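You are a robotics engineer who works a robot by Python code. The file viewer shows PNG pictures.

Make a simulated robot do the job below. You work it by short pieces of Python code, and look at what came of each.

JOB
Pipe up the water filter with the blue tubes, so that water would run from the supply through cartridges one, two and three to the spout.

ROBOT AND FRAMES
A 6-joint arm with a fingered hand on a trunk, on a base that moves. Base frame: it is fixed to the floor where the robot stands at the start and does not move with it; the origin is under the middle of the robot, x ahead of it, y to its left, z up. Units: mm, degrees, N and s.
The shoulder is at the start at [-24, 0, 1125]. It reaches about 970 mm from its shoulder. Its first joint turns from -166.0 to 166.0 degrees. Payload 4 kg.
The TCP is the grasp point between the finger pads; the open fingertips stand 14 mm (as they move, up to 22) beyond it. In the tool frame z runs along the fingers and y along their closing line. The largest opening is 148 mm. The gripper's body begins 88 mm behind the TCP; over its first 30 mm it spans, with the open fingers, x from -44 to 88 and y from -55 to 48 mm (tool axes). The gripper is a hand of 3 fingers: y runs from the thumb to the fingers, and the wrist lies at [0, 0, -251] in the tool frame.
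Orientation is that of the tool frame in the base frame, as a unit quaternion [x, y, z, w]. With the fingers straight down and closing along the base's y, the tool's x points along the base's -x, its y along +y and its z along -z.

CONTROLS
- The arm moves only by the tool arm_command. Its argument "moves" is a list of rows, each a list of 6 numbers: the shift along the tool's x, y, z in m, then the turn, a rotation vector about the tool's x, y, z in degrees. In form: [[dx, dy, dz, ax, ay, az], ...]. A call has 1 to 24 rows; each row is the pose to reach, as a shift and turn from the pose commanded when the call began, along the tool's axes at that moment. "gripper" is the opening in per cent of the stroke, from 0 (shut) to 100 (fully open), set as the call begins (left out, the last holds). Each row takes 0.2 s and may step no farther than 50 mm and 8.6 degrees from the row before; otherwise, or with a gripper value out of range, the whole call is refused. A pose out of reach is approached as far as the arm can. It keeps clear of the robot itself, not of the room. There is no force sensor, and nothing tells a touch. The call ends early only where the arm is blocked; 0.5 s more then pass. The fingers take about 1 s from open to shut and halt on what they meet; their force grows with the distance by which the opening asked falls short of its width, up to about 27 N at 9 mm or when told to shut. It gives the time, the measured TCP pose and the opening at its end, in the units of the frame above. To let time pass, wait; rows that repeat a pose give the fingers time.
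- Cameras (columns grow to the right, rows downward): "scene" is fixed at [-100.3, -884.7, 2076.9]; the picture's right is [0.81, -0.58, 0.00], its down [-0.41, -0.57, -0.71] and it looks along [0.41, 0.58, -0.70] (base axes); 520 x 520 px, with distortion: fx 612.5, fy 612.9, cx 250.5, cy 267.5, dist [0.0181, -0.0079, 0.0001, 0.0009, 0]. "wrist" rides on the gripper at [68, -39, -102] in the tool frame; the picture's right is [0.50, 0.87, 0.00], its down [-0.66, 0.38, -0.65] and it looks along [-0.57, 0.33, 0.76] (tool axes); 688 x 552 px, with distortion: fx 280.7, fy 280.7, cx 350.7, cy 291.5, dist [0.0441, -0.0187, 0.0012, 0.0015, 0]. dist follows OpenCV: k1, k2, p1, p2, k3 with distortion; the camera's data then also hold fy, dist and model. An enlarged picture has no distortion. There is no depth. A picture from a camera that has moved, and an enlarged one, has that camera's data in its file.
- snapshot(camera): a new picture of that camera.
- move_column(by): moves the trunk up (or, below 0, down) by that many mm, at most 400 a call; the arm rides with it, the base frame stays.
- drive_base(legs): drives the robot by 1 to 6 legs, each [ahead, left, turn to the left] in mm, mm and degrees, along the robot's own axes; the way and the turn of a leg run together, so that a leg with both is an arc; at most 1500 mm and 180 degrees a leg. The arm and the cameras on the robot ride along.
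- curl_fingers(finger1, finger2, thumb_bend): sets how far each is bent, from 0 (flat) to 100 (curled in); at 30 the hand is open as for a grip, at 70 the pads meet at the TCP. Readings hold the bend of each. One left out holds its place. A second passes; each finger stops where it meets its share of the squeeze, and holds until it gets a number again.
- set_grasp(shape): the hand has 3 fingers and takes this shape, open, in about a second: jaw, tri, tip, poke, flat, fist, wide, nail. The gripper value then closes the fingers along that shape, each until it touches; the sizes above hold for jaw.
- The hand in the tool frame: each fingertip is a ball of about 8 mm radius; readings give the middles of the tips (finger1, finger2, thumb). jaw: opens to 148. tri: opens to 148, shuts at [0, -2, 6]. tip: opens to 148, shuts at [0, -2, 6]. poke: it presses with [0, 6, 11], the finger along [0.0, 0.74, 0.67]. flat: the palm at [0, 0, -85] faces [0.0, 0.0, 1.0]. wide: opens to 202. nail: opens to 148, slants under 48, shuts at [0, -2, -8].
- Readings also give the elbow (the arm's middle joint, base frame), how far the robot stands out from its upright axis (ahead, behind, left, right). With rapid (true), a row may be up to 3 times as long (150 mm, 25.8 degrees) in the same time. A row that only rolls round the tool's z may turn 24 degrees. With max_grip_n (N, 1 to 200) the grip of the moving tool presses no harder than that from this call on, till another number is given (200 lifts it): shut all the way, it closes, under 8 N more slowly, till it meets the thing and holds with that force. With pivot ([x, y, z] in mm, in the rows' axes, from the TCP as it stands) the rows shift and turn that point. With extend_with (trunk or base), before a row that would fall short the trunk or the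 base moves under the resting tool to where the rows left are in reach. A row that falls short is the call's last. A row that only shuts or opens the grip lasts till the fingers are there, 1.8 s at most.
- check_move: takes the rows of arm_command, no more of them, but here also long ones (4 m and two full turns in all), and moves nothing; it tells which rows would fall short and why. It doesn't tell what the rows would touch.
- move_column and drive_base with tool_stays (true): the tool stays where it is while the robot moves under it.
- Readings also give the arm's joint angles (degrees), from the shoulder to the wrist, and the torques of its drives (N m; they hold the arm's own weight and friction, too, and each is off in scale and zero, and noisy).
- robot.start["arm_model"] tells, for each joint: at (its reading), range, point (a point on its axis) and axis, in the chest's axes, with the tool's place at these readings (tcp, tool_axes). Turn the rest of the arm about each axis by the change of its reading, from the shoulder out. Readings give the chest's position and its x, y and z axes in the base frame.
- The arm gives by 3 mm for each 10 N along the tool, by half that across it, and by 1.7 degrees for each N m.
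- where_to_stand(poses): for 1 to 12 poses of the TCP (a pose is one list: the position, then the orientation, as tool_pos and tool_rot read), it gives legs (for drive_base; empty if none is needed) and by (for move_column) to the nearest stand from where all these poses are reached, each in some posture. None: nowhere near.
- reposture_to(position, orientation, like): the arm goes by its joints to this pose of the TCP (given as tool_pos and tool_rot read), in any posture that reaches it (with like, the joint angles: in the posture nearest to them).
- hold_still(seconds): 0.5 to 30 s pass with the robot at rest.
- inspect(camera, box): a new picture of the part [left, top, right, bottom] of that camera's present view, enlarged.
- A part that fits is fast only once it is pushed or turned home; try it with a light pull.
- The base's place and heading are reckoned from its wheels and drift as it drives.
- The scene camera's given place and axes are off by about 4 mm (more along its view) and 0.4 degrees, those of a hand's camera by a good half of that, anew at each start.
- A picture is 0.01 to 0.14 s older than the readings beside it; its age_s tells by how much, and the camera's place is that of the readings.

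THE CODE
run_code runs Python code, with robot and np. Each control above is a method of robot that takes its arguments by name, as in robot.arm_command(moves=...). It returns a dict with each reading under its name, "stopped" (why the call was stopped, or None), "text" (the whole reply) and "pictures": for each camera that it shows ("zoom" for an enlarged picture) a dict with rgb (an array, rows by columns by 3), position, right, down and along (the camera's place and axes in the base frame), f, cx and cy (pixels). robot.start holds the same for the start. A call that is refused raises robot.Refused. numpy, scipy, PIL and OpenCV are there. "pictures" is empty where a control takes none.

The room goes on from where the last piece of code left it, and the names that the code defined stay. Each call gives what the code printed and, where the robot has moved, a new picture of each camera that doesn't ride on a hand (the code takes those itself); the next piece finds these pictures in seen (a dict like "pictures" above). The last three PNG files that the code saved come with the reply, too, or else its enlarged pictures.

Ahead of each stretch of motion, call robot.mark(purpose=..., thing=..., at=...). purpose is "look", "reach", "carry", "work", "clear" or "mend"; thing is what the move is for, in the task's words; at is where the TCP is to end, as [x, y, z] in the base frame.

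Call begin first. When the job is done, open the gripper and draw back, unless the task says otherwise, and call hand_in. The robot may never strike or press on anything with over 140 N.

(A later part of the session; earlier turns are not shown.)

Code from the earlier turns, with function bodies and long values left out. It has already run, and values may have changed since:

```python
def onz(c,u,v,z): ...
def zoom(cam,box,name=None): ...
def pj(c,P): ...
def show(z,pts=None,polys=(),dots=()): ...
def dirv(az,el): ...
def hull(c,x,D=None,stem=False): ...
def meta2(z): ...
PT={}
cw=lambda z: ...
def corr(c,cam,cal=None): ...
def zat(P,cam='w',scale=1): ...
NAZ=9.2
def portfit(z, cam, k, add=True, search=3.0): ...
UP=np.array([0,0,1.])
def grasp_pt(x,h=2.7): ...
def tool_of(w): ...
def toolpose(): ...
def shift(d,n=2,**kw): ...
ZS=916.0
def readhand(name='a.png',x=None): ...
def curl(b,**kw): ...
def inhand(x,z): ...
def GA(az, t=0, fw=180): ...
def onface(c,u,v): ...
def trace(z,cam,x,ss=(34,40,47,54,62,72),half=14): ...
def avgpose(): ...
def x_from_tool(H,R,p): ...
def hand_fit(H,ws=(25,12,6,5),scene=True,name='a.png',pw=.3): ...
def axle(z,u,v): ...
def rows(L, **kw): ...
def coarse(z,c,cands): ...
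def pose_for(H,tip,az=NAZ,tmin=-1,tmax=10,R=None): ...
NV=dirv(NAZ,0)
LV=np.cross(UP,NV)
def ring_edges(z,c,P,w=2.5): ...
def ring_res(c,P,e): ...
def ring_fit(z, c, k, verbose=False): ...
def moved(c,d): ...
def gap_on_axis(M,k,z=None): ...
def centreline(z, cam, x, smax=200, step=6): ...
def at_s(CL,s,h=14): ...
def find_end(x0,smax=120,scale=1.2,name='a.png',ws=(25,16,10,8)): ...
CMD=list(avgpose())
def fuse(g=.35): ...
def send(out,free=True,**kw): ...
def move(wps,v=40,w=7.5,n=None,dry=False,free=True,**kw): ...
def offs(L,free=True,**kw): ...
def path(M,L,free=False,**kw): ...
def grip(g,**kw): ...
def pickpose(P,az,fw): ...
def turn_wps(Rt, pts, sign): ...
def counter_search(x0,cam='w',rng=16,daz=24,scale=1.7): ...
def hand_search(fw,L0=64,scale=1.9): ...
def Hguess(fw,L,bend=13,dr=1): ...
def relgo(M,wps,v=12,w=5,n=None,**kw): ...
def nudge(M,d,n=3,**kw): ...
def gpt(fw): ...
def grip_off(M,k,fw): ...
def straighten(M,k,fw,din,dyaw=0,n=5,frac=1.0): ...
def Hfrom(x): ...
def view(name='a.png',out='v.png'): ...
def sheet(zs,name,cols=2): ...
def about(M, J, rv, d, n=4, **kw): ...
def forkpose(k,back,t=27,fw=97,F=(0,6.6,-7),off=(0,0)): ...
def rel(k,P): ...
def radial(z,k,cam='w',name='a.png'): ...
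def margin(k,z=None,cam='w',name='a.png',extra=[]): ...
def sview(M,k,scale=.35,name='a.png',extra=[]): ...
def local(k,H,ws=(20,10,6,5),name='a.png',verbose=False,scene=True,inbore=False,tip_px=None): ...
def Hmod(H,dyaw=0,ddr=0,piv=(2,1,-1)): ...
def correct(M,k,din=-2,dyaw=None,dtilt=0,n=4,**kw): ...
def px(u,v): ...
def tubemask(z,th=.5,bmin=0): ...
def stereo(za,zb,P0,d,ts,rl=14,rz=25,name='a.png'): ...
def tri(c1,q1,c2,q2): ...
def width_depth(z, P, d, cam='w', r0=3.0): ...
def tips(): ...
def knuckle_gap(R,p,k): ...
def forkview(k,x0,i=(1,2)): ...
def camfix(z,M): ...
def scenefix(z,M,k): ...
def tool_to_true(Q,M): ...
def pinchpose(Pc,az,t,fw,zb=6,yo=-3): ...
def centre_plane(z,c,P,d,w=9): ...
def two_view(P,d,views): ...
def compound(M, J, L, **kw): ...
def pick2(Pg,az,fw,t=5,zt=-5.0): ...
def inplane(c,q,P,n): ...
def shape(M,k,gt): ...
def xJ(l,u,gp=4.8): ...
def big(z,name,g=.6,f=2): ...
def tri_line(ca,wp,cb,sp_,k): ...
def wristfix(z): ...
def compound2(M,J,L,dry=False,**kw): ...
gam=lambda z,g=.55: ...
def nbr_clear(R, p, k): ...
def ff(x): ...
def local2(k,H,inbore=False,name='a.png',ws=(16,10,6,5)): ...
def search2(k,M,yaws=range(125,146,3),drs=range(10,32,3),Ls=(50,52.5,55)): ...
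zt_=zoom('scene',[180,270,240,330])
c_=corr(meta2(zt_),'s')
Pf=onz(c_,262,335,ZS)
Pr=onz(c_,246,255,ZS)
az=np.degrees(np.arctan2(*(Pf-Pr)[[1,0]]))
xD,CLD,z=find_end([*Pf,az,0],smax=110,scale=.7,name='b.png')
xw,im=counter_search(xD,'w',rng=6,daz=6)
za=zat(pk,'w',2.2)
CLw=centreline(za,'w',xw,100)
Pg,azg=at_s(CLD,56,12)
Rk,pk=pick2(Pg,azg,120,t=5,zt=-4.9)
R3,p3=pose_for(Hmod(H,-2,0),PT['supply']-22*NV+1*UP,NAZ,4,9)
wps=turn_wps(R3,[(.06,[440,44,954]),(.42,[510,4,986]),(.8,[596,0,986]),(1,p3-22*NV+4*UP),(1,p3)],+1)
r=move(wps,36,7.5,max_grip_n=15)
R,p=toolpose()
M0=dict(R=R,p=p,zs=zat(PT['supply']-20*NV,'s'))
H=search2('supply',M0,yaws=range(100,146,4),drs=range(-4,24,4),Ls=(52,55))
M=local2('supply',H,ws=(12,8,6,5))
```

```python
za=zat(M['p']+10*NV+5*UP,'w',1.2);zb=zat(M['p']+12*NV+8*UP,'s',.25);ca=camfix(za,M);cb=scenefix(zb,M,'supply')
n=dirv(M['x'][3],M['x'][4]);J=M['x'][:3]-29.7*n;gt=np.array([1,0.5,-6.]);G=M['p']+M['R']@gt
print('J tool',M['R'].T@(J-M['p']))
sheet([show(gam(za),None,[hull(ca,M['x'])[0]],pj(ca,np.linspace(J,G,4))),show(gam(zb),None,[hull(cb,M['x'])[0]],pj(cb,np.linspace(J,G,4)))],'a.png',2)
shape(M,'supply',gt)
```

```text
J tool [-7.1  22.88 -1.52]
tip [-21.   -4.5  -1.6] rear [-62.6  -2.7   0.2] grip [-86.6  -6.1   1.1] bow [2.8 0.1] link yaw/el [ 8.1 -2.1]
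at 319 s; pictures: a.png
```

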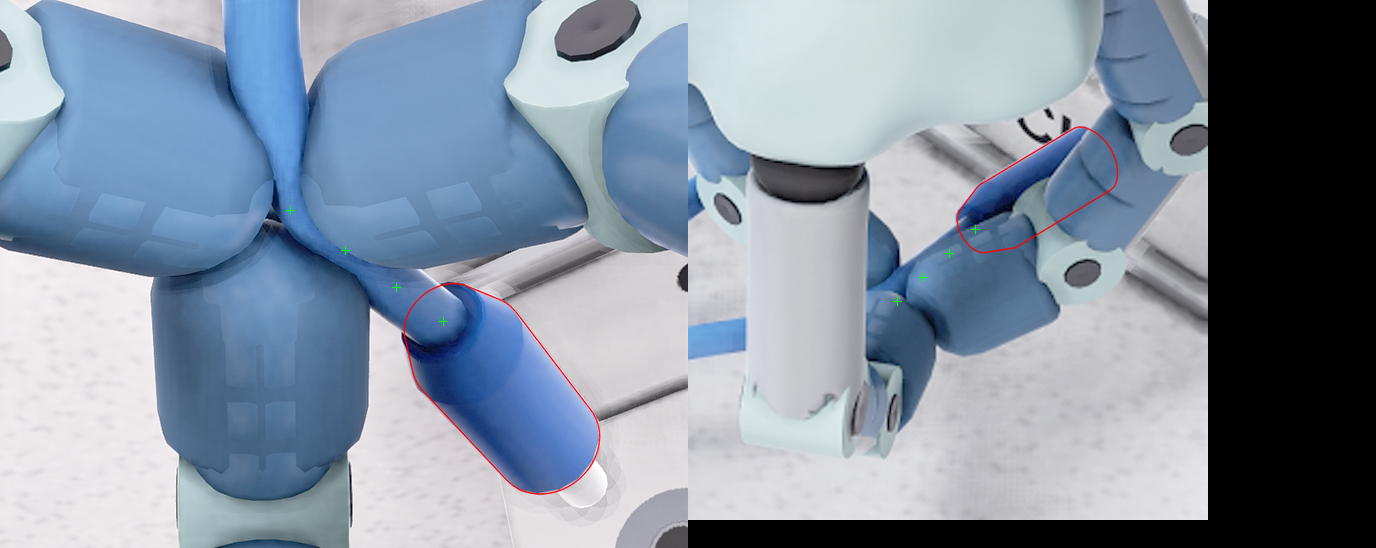

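```python
big(zb,'b.png',.5)
for q in ((209,286),(213,281),(205,288)):
    Gm,e_=tri(ca,(291,220),cb,q);print(q,rel('supply',Gm),round(e_,2),M['R'].T@(Gm-M['p']))
```

```text
(209, 286) [-86.68  -5.69   3.54] 1.53 [ 1.27  0.93 -8.46]
(213, 281) [-86.1   -5.74   3.72] 2.62 [ 0.95  1.44 -8.55]
(205, 288) [-87.3   -5.51   3.73] 0.91 [ 1.7   0.5  -8.75]
at 319 s; pictures: b.png
```

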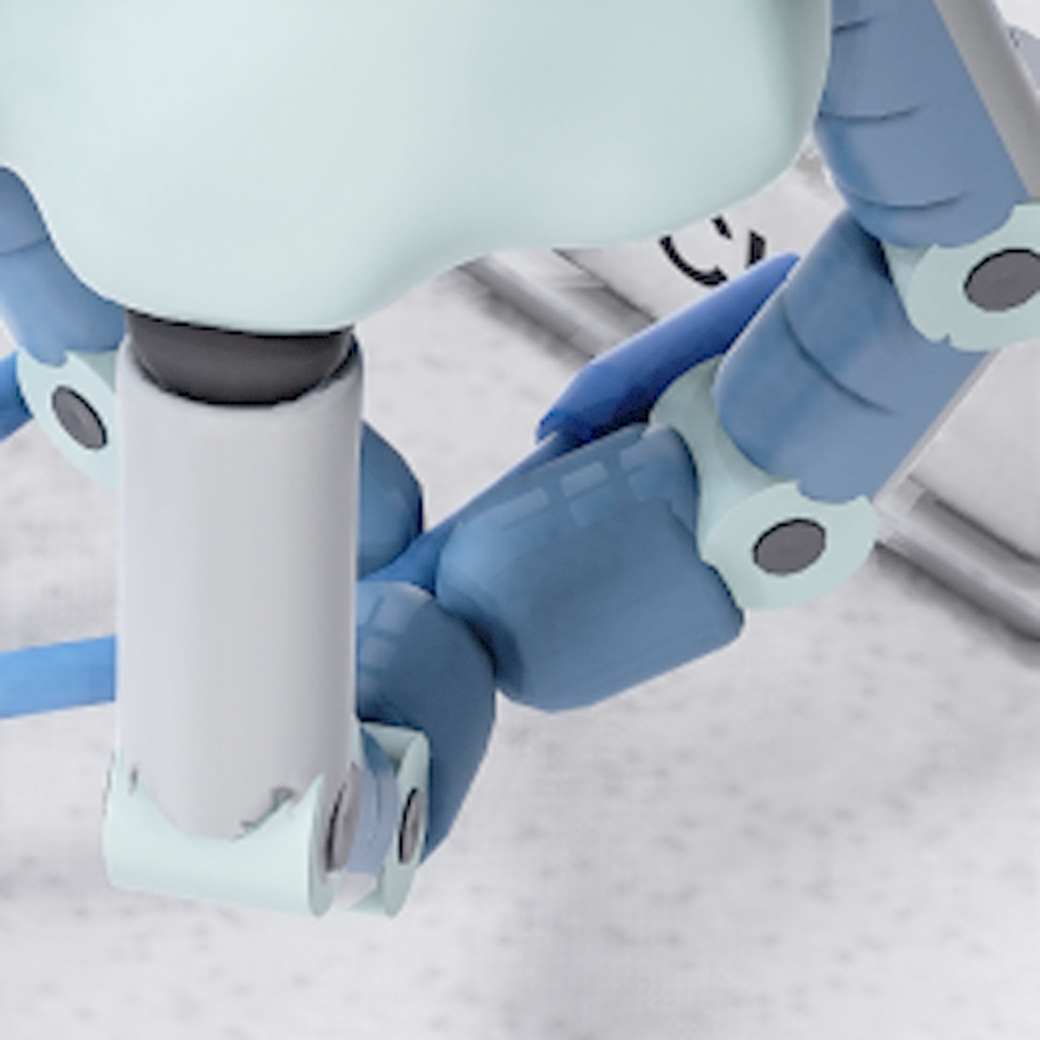

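```python
gt=np.array([1.8,.3,-8.2])
robot.mark(purpose='carry',thing='blue tube',at=[float(v) for v in PT['supply']-68*NV-3*UP])
r=correct(M,'supply',din=-4,dyaw=-1.5,dtilt=5,n=3);print(r['fingertips'])
M=local2('supply',M['H'],ws=(12,8,6,5));shape(M,'supply',gt)
```

```text
{'stopped': None, 'clock': 319.5, 'tool_pos': [697.3, 20.0, 957.1], 'bend': [73.0, 73.0, 63.0], 'fingertips': [[8.9, 5.5, -6.6], [-9.8, 3.6, -6.6], [0.6, -9.1, -7.9]], 'joint angles': [-1.1, 23.3, 0.0, 77.3, 1.6, 54.8, -35.7], 'joint torques': [-0.12, -16.99, 0.13, -9.13, 0.11, -0.59, -0.09]}
cmd [695.85  20.73 956.96] reading-cmd [ 1.11 -1.24 -0.13] opening 2.3
[[8.9, 5.5, -6.6], [-9.8, 3.6, -6.6], [0.6, -9.1, -7.9]]
supply tip [-2.75 -0.2  -0.95] front gap 14.7 yaw -3.6 el 2.5 | cam [ 0.45  0.45 -0.7 ] bias -0.4 rings ['2in', 'supply'] edges 147 85
  in hand [-22.46  48.41   4.69] yaw 120.6 droop 11.1  TCP to face 67.7  knuckle to face 21.6 force 1.6
tip [-2.7 -0.2 -1. ] rear [-44.3   2.4  -2.8] grip [-70.1   0.4  -1.6] bow [ 2.3 -1.4] link yaw/el [ 4.5 -2.6]
at 320 s; pictures: scene, a.png
```

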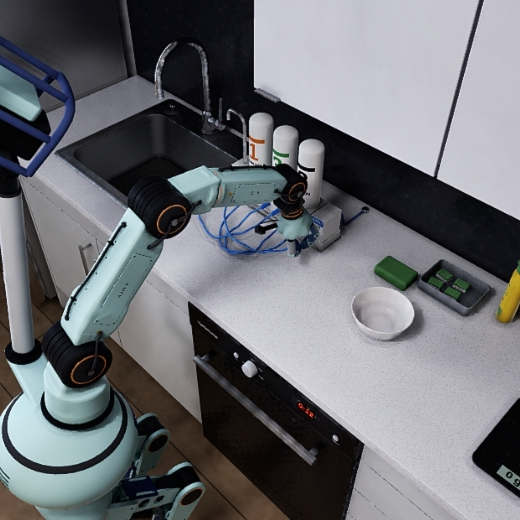

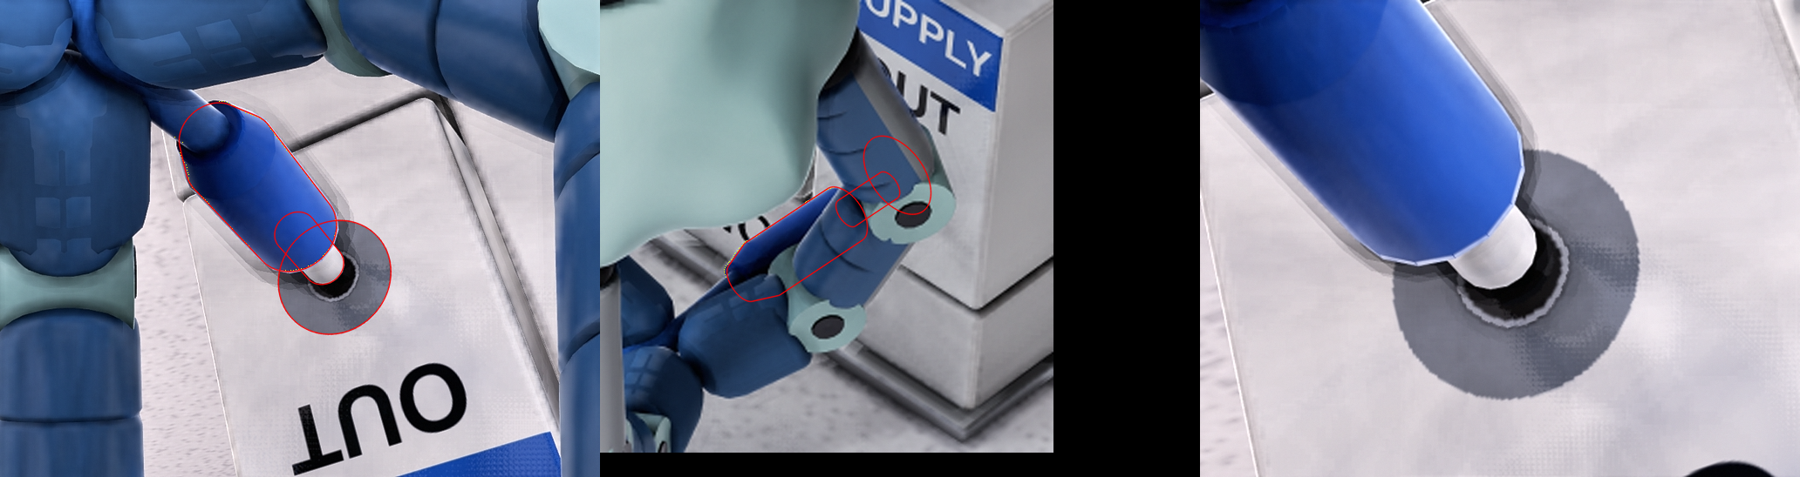

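```python
G=M['p']+M['R']@gt
robot.mark(purpose='work',thing='blue tube',at=[float(v) for v in CMD[1]+11*NV+1.5*UP])
r=compound2(M,G,[(.7,.2,.95,0,0,0),(3.2,.2,.95,0,0,0),(5.8,.2,.95,0,0,0),(7.5,0,1.2,2,-4.3,0),(9,-.3,1.5,4,-8.5,0),(11,-.3,1.5,4,-8.5,0)]);print(r['fingertips'])
M=local2('supply',(M['R'].T@(M['x'][:3]-M['p']),M['H'][1]) if False else Hfrom(np.r_[PT['supply']-6.5*NV,NAZ,0]),inbore=True);shape(M,'supply',gt)
```

```text
{'stopped': None, 'clock': 321.1, 'tool_pos': [704.8, 22.1, 959.8], 'bend': [73.0, 73.0, 63.0], 'fingertips': [[8.9, 5.5, -6.6], [-10.7, 3.8, -6.5], [-0.8, -9.9, -7.4]], 'joint angles': [-2.3, 22.1, 0.0, 79.8, -1.5, 49.3, -24.2], 'joint torques': [-0.47, -17.14, 0.4, -11.08, -0.09, -1.95, -0.02]}
cmd [707.07  21.81 958.65] reading-cmd [-1.88 -0.27  0.92] opening 2.6
[[8.9, 5.5, -6.6], [-10.7, 3.8, -6.5], [-0.8, -9.9, -7.4]]
supply tip [ 3.56 -0.06 -0.14] front gap 8.4 yaw -0.3 el -2.8 | cam [ 0.07  0.41 -0.77] bias -0.3 rings ['2in', 'supply'] edges 106 70
  in hand [-14.83  48.1    8.18] yaw 107.9 droop 20.1  TCP to face 58.9  knuckle to face 20.7 force 7.0
supply view angle 32.4 tan 0.64
tip [ 3.6 -0.1 -0.1] rear [-38.1   0.1   1.9] grip [-61.6   1.3   0.9] bow [-0.7  1.3] link yaw/el [-2.8  2.3]
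at 321 s; pictures: scene, a.png
```

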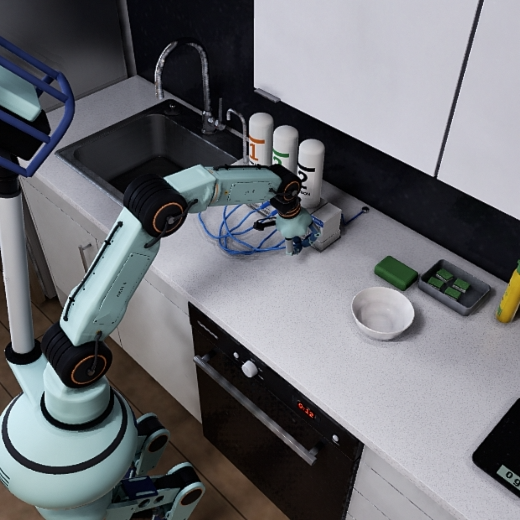

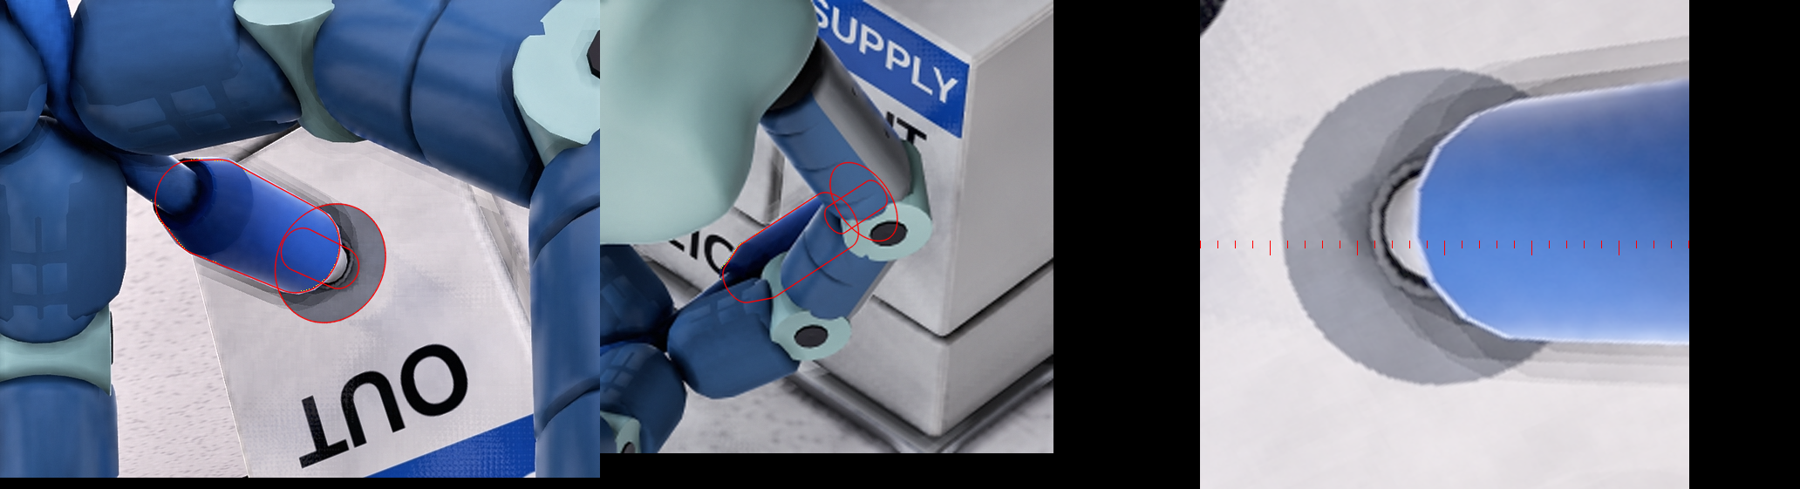

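```python
G=M['p']+M['R']@gt
robot.mark(purpose='work',thing='blue tube',at=[float(v) for v in CMD[1]+4*NV-LV-UP])
r=compound2(M,G,[(1.2,-1.1,-.9,-2.5,1.5,0),(3.8,-1.1,-.9,-2.5,1.5,0)]);print(r['fingertips'])
M=local2('supply',Hfrom(np.r_[PT['supply']-5.5*NV,NAZ,0]),inbore=True);shape(M,'supply',gt)
```

```text
{'stopped': None, 'clock': 321.8, 'tool_pos': [709.2, 19.4, 958.0], 'bend': [73.0, 73.0, 62.0], 'fingertips': [[9.0, 5.0, -7.4], [-10.7, 3.8, -6.5], [-0.8, -9.9, -7.4]], 'joint angles': [-2.2, 24.1, 0.0, 75.9, -1.6, 53.6, -25.9], 'joint torques': [0.01, -17.62, 0.24, -11.73, -0.14, -2.04, 0.0]}
cmd [710.71  21.35 957.64] reading-cmd [-1.81 -1.3   0.97] opening 2.3
[[9.0, 5.0, -7.4], [-10.7, 3.8, -6.5], [-0.8, -9.9, -7.4]]
supply tip [ 6.32  0.12 -0.01] front gap 5.7 yaw 0.9 el -0.4 | cam [ 0.41 -0.11 -1.29] bias -0.4 rings ['2in', 'supply'] edges 129 84
  in hand [-14.94  48.14   5.72] yaw 108.4 droop 15.4  TCP to face 55.8  knuckle to face 14.7 force 7.4
supply view angle 33.5 tan 0.66
tip [ 6.3  0.1 -0. ] rear [-35.4  -0.5   0.3] grip [-58.2  -0.1   0.4] bow [-0.5  0.1] link yaw/el [-1.  -0.2]
at 322 s; pictures: scene, a.png
```

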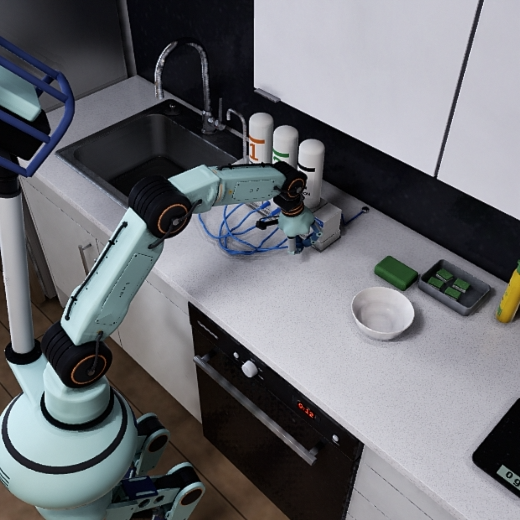

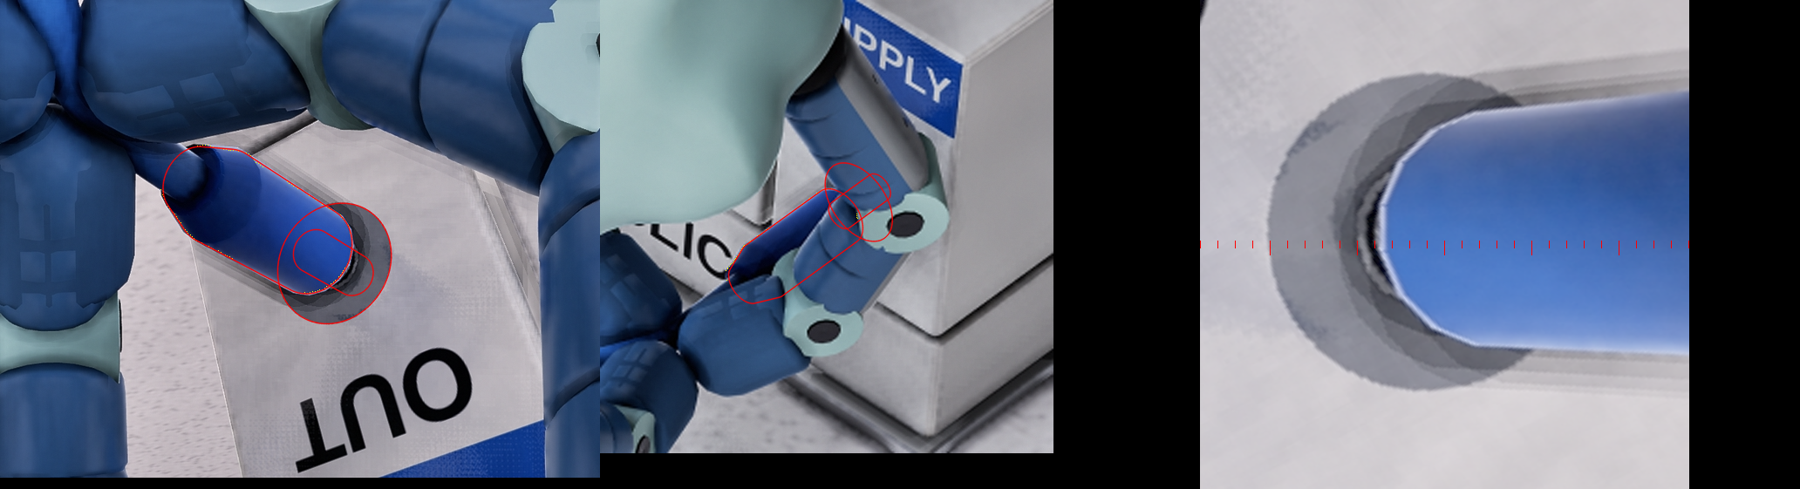

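```python
G=M['p']+M['R']@gt
robot.mark(purpose='work',thing='blue tube',at=[float(v) for v in CMD[1]+10.5*NV])
r=compound2(M,G,[(3,.1,-.2,-.3,.8,0),(7,.1,-.2,-.3,.8,0),(10.5,.1,-.2,-.3,.8,0)]);print(r['fingertips'])
M=local2('supply',Hfrom(np.r_[PT['supply']-1*NV,NAZ,0]),inbore=True);shape(M,'supply',gt)
```

```text
{'stopped': None, 'clock': 322.8, 'tool_pos': [718.0, 22.2, 958.7], 'bend': [74.0, 74.0, 62.0], 'fingertips': [[10.0, 2.5, -8.2], [-9.1, -0.3, -8.0], [0.3, -10.6, -7.2]], 'joint angles': [-2.2, 25.9, 0.0, 72.8, -0.9, 55.3, -27.1], 'joint torques': [-0.99, -18.9, 0.42, -15.29, 0.11, -4.38, -0.02]}
cmd [721.04  23.16 957.43] reading-cmd [-3.83 -0.89  0.88] opening 2.6
[[10.0, 2.5, -8.2], [-9.1, -0.3, -8.0], [0.3, -10.6, -7.2]]
supply tip [ 8.34  0.08 -0.09] front gap 3.6 yaw 2.1 el -2.6 | cam [ 0.16  0.23 -0.16] bias -0.4 rings ['2in'] edges 114 82
  in hand [-14.62  42.35   3.53] yaw 108.0 droop 17.1  TCP to face 47.9  knuckle to face 5.9 force 16.7
supply view angle 34.8 tan 0.70
tip [ 8.3  0.1 -0.1] rear [-33.3  -1.4   1.8] grip [-50.3   0.5   0.4] bow [-1.8  1.5] link yaw/el [-6.5  4.8]
at 323 s; pictures: scene, a.png
```

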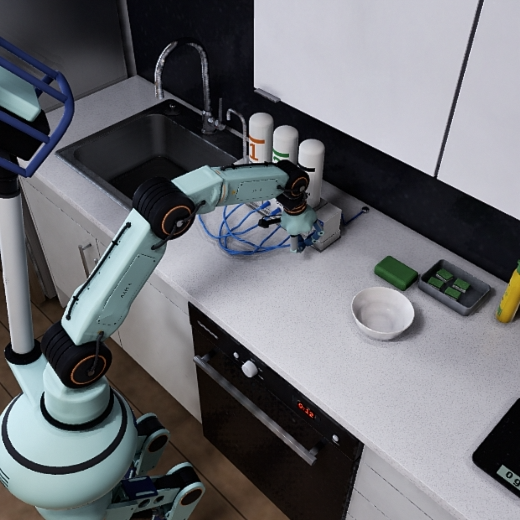

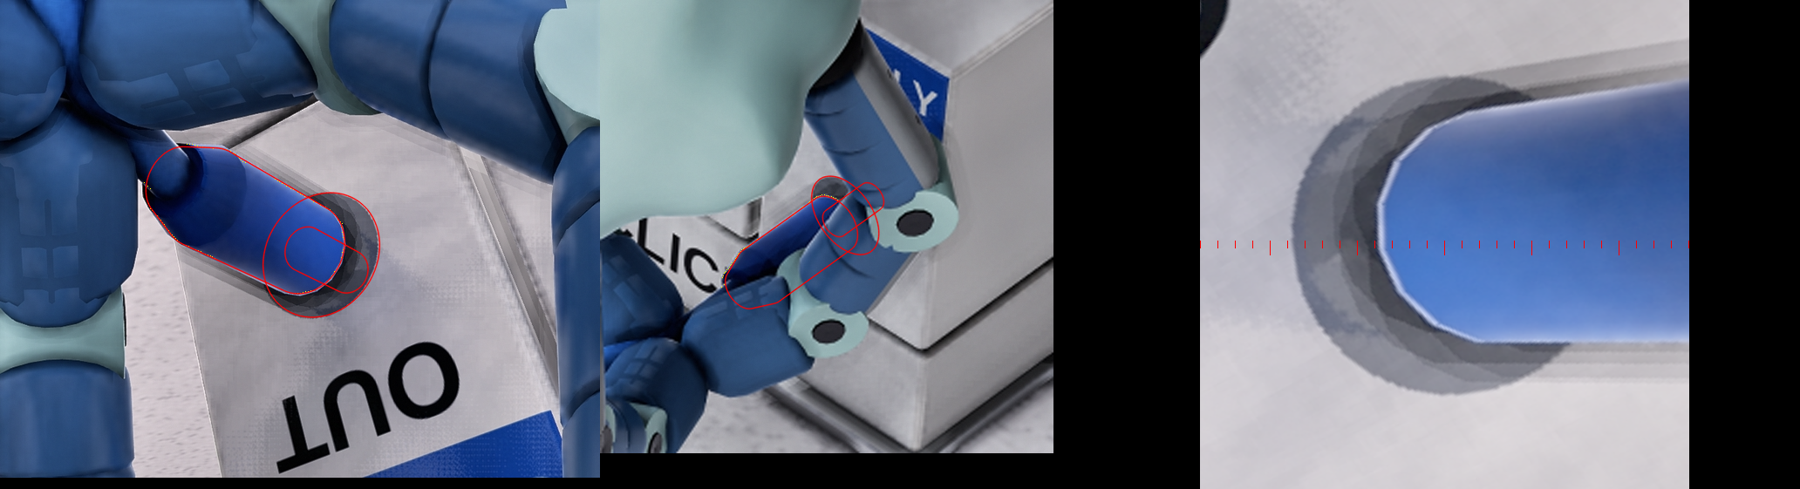

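```python
G=M['p']+M['R']@gt
robot.mark(purpose='work',thing='blue tube',at=[float(v) for v in CMD[1]+1.2*LV-1.5*UP])
r=compound2(M,G,[(0,.7,-.8,-.6,.8,0),(.5,1.3,-1.6,-1.2,1.5,0)]);print(r['fingertips'])
M=local2('supply',Hfrom(np.r_[PT['supply']-2*NV,NAZ,0]),inbore=True);shape(M,'supply',gt)
```

```text
{'stopped': None, 'clock': 323.4, 'tool_pos': [718.4, 22.9, 956.9], 'bend': [74.0, 75.0, 62.0], 'fingertips': [[9.8, 1.3, -7.6], [-9.1, -0.3, -8.0], [0.3, -10.6, -7.2]], 'joint angles': [-2.1, 27.0, 0.0, 70.9, -0.6, 57.3, -28.9], 'joint torques': [-0.9, -18.66, 0.51, -15.25, 0.29, -4.27, -0.11]}
cmd [721.21  24.56 955.78] reading-cmd [-3.06 -2.06  0.83] opening 2.4
[[9.8, 1.3, -7.6], [-9.1, -0.3, -8.0], [0.3, -10.6, -7.2]]
supply tip [ 8.43  0.13 -0.17] front gap 3.5 yaw 2.0 el -2.7 | cam [-0.11  1.03 -0.21] bias -0.5 rings ['2in'] edges 110 82
  in hand [-15.93  41.08   0.83] yaw 109.8 droop 16.3  TCP to face 46.6  knuckle to face 2.9 force 16.3
supply view angle 34.7 tan 0.69
tip [ 8.4  0.1 -0.2] rear [-33.2  -1.3   1.8] grip [-48.9   0.9  -1.3] bow [-2.   2.8] link yaw/el [-8.1 11.2]
at 323 s; pictures: scene, a.png
```

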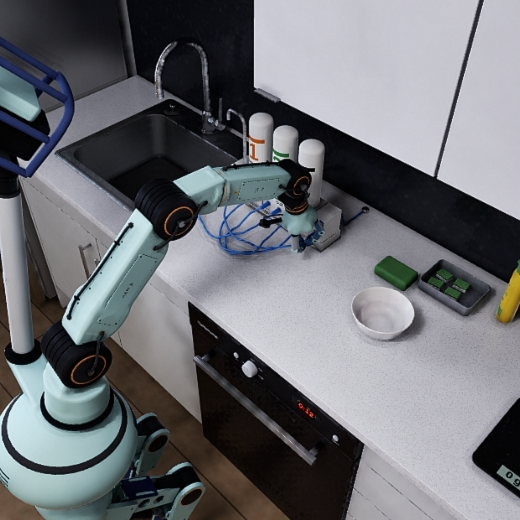

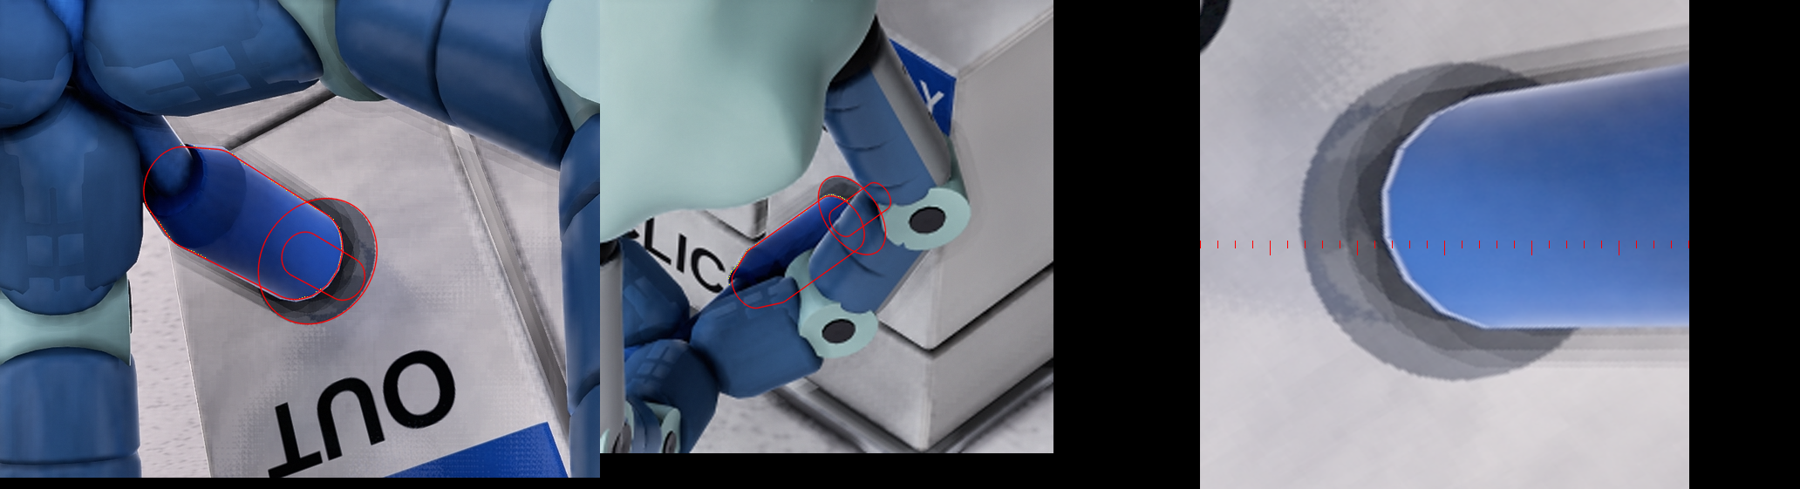

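```python
G=M['p']+M['R']@gt
robot.mark(purpose='work',thing='blue tube',at=[float(v) for v in CMD[1]-4*LV+4.8*UP])
r=compound2(M,G,[(0,-1.6,1.9,.5,-.5,0),(0,-3,3.6,1,-1,0),(0,-4,4.8,1,-1,0)]);print(r['fingertips'])
M=local2('supply',Hfrom(np.r_[PT['supply']-2*NV,NAZ,0]),inbore=True);shape(M,'supply',gt)
```

```text
{'stopped': None, 'clock': 324.2, 'tool_pos': [718.3, 21.5, 961.4], 'bend': [74.0, 75.0, 62.0], 'fingertips': [[9.8, 1.3, -7.6], [-9.1, -0.3, -8.0], [0.3, -10.6, -7.2]], 'joint angles': [-2.0, 26.1, 0.0, 72.0, -0.8, 56.2, -27.9], 'joint torques': [-1.1, -19.59, 0.38, -16.26, 0.24, -4.25, -0.07]}
cmd [721.95  20.59 960.62] reading-cmd [-4.32  0.32 -0.04] opening 2.4
[[9.8, 1.3, -7.6], [-9.1, -0.3, -8.0], [0.3, -10.6, -7.2]]
supply tip [ 8.22  0.07 -0.06] front gap 3.8 yaw 1.7 el -3.8 | cam [ 0.1   0.27 -0.36] bias -0.4 rings ['2in'] edges 98 83
  in hand [-12.89  42.45   4.53] yaw 108.9 droop 18.2  TCP to face 47.7  knuckle to face 5.3 force 16.2
supply view angle 34.8 tan 0.69
tip [ 8.2  0.1 -0.1] rear [-33.4  -1.2   2.7] grip [-50.1  -1.5   2. ] bow [-0.1  1.3] link yaw/el [1.2 2.5]
at 324 s; pictures: scene, a.png
```

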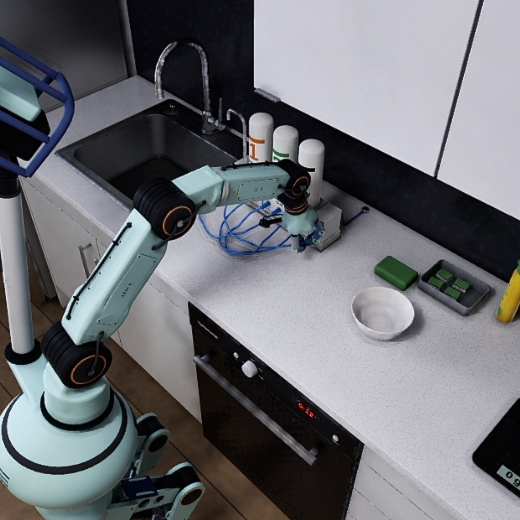

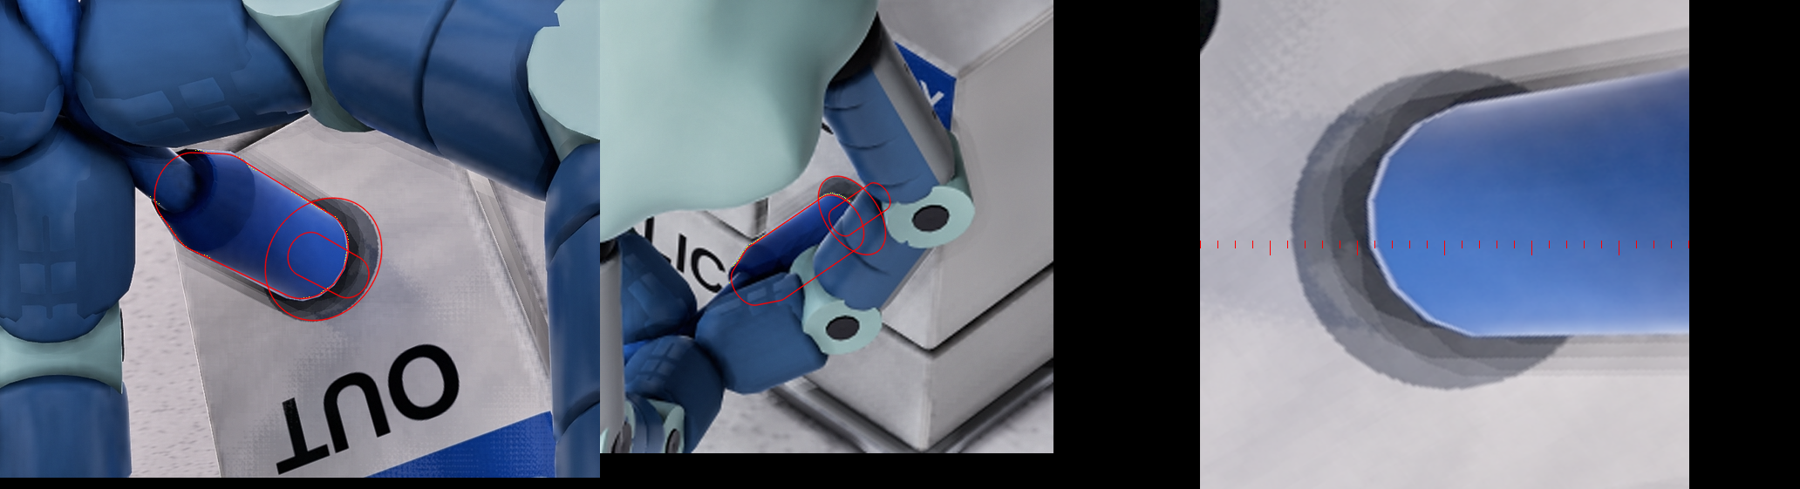

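```python
G=M['p']+M['R']@gt
robot.mark(purpose='work',thing='blue tube',at=[float(v) for v in CMD[1]-8*NV+2*LV-2.6*UP])
r=compound2(M,G,[(-4.5,.8,-.8,-1,.3,0),(-8,2,-2.6,-2.5,.7,0)]);print(r['fingertips'])
M=local2('supply',Hfrom(np.r_[PT['supply']-3.7*NV,NAZ,0]),inbore=True);shape(M,'supply',gt)
```

```text
{'stopped': None, 'clock': 325.1, 'tool_pos': [712.3, 21.8, 958.3], 'bend': [74.0, 74.0, 62.0], 'fingertips': [[10.7, 2.5, -8.6], [-9.5, 1.3, -8.1], [-0.1, -10.0, -7.5]], 'joint angles': [-2.2, 26.9, 0.0, 70.5, -1.2, 59.3, -28.4], 'joint torques': [-0.74, -17.74, 0.07, -11.4, 0.0, -1.28, 0.0]}
cmd [713.42  21.26 957.93] reading-cmd [-0.47  0.37  0.31] opening 2.0
[[10.7, 2.5, -8.6], [-9.5, 1.3, -8.1], [-0.1, -10.0, -7.5]]
supply tip [ 8.98  0.12 -0.16] front gap 3.0 yaw -0.0 el -1.3 | cam [-0.19  0.59 -0.35] bias -0.2 rings ['2in'] edges 128 85
  in hand [-16.83  45.66   2.6 ] yaw 111.8 droop 13.3  TCP to face 51.1  knuckle to face 6.1 force 4.3
supply view angle 35.2 tan 0.71
tip [ 9.   0.1 -0.2] rear [-32.7   0.2   0.8] grip [-53.2   0.6   0.4] bow [-0.3  0.6] link yaw/el [-1.1  1. ]
at 325 s; pictures: scene, a.png
```

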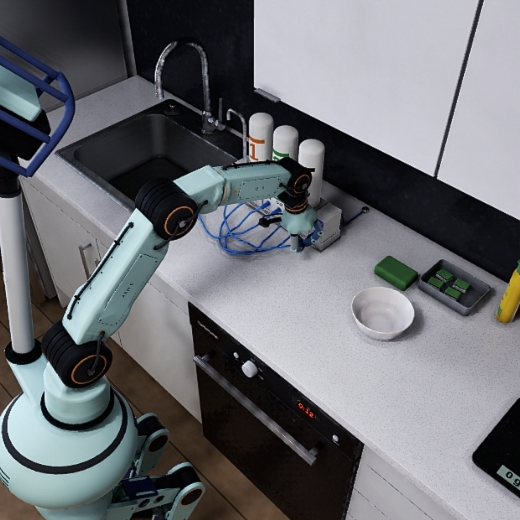

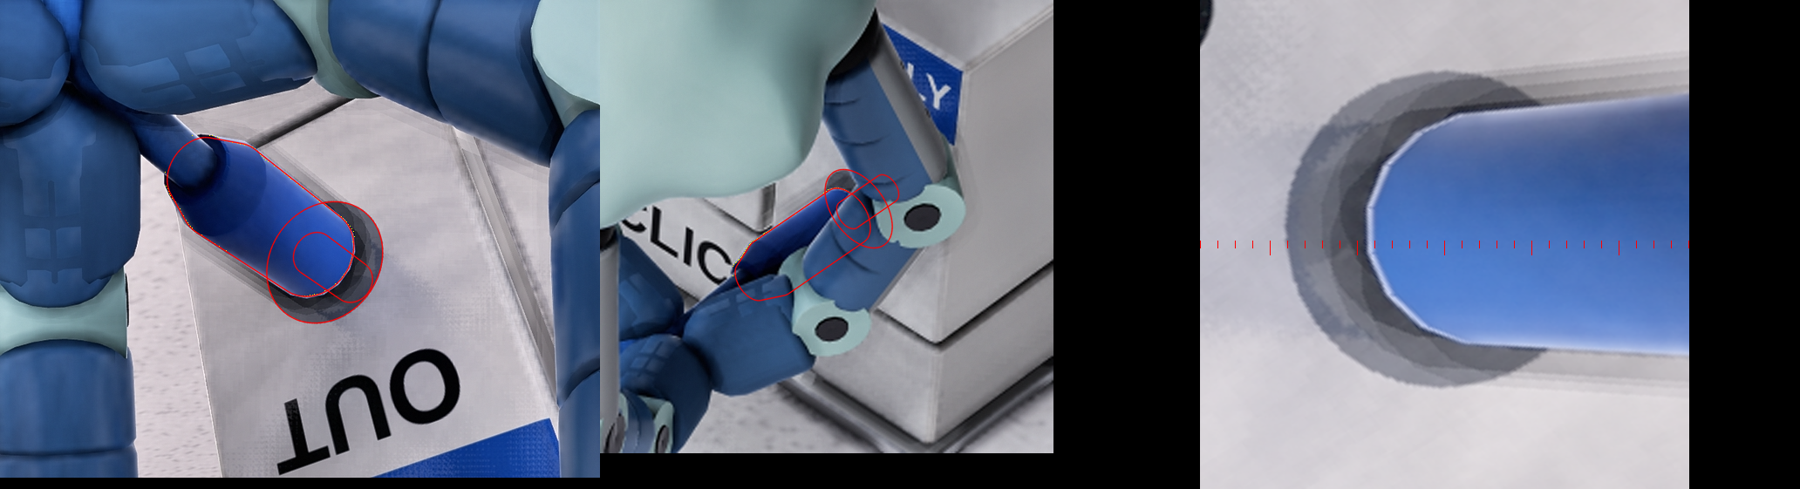

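```python
zz=zat(PT['supply']-18*LV+25*UP,'w',2.2);c=camfix(zz,M)
grid=[PT['supply']-l*LV+u*UP for l in (15,20,25,30) for u in (-10,0,20,40,50)]
zs2=zat(PT['supply']-18*LV+25*UP,'s',.4);c2=scenefix(zs2,M,'supply')
kn=M['p']+M['R']@(dirv(150,0)*52.5+[0,0,-41]);print('knuckle centre',rel('supply',kn))
sheet([show(zz,None,[],pj(c,np.array(grid))),show(zs2,None,[],pj(c2,np.array(grid+[kn])))],'a.png',2)
```

```text
knuckle centre [-19.3  -32.27  42.34]
at 325 s; pictures: a.png
```

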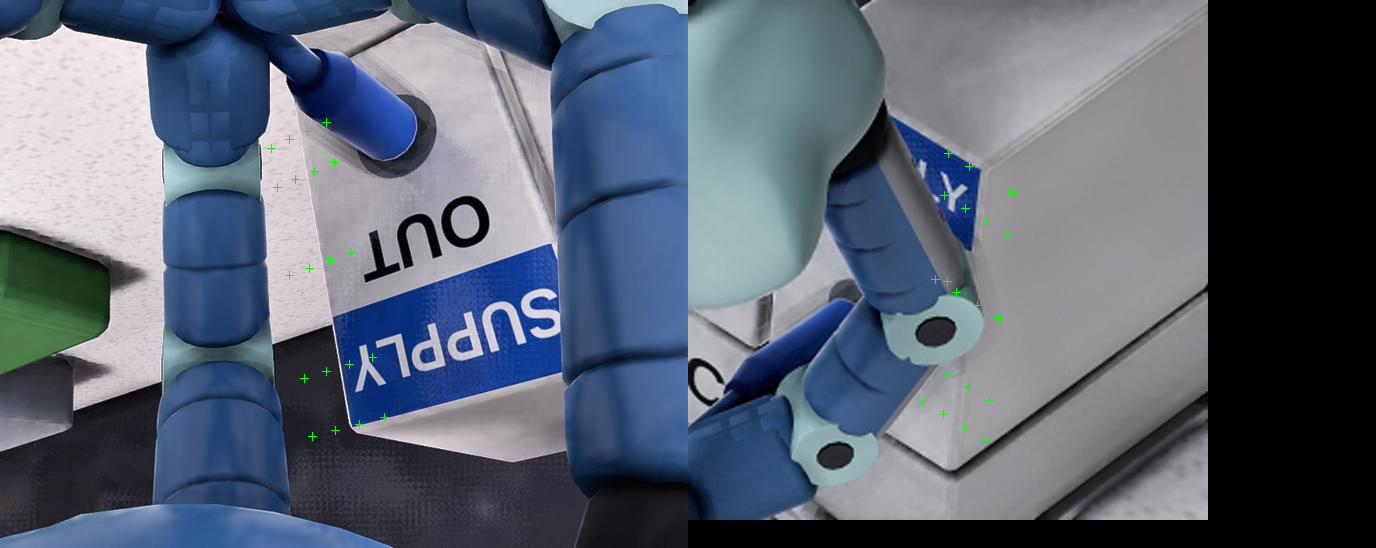

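```python
G=M['p']+M['R']@gt
robot.mark(purpose='work',thing='blue tube',at=[float(v) for v in CMD[1]+10*NV])
r=compound2(M,G,[(1.5,-.5,-.3,-3,1.8,0),(4.5,-.6,-.3,-4,2.5,0),(7.5,-.6,-.3,-4,2.5,0),(10,-.6,-.3,-4,2.5,0)]);print(r['fingertips'])
M=local2('supply',Hfrom(np.r_[PT['supply']-1*NV,NAZ,0]),inbore=True);shape(M,'supply',gt)
```

```text
{'stopped': None, 'clock': 326.3, 'tool_pos': [719.4, 21.7, 958.2], 'bend': [74.0, 74.0, 62.0], 'fingertips': [[9.7, 1.7, -7.8], [-9.8, 0.1, -7.7], [0.1, -11.2, -8.0]], 'joint angles': [-2.1, 31.4, 0.0, 61.8, -1.1, 67.4, -31.2], 'joint torques': [-1.66, -19.8, 0.18, -14.72, 0.58, -4.54, -0.09]}
cmd [722.92  22.26 957.5 ] reading-cmd [-2.92 -1.58  1.12] opening 2.7
[[9.7, 1.7, -7.8], [-9.8, 0.1, -7.7], [0.1, -11.2, -8.0]]
supply tip [12.34 -0.02  0.36] front gap -0.3 yaw -0.5 el 0.7 | cam [-0.6   1.23 -0.99] bias -0.0 rings ['2in'] edges 125 81
  in hand [-15.87  43.12  -1.16] yaw 115.1 droop 7.4  TCP to face 44.9  knuckle to face -4.9 force 17.4
supply view angle 38.1 tan 0.79
tip [12.3 -0.   0.4] rear [-29.4   0.3  -0.1] grip [-46.5  -1.7   0.7] bow [ 1.5 -0.8] link yaw/el [ 6.7 -2.9]
at 326 s; pictures: scene, a.png
```

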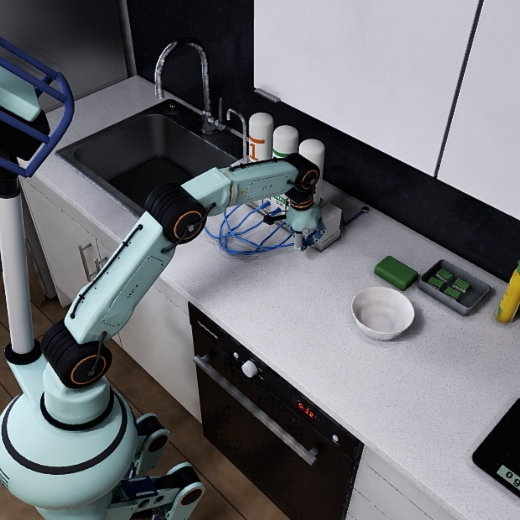

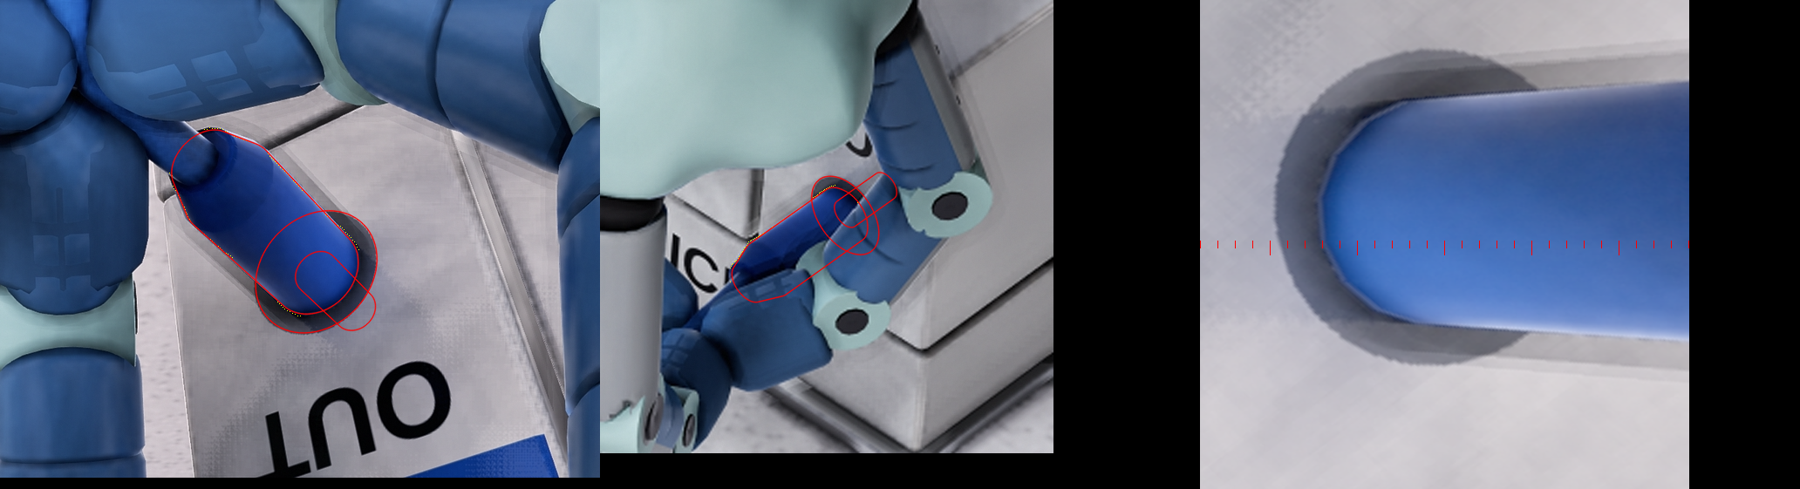

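```python
robot.mark(purpose='work',thing='blue tube',at=[float(v) for v in CMD[1]-18*NV])
r=path(M,[(-6,0,0),(-12.5,0,0),(-18,0,0)]);print(r['fingertips'],r['joint torques'])
M=local2('supply',Hfrom(np.r_[PT['supply']-.3*NV,NAZ,0]),inbore=True)
sheet([zat(M['p'],'w',2.4),zoom('scene',[170,150,350,330])],'b.png',2)
```

```text
{'stopped': None, 'clock': 327.4, 'tool_pos': [709.4, 20.3, 958.5], 'bend': [73.0, 74.0, 63.0], 'fingertips': [[10.4, 4.9, -7.9], [-8.9, 2.9, -7.0], [0.0, -6.7, -8.9]], 'joint angles': [-2.0, 28.8, 0.0, 66.6, -1.0, 64.8, -31.3], 'joint torques': [0.33, -17.2, 0.29, -5.41, -0.37, 2.98, -0.05]}
cmd [705.15  19.38 957.5 ] reading-cmd [4.94 0.79 0.62] opening 0.5
[[10.4, 4.9, -7.9], [-8.9, 2.9, -7.0], [0.0, -6.7, -8.9]] [0.33, -17.2, 0.29, -5.41, -0.37, 2.98, -0.05]
supply tip [12.08 -0.1   0.54] front gap -0.1 yaw -2.0 el 2.9 | cam [-0.47  0.52 -0.84] bias 0.2 rings ['2in'] edges 123 83
  in hand [-20.51  51.35  -0.43] yaw 116.5 droop 5.4  TCP to face 54.5  knuckle to face 5.0 force -12.7
supply view angle 35.9 tan 0.72
at 327 s; pictures: scene, a.png, b.png
```

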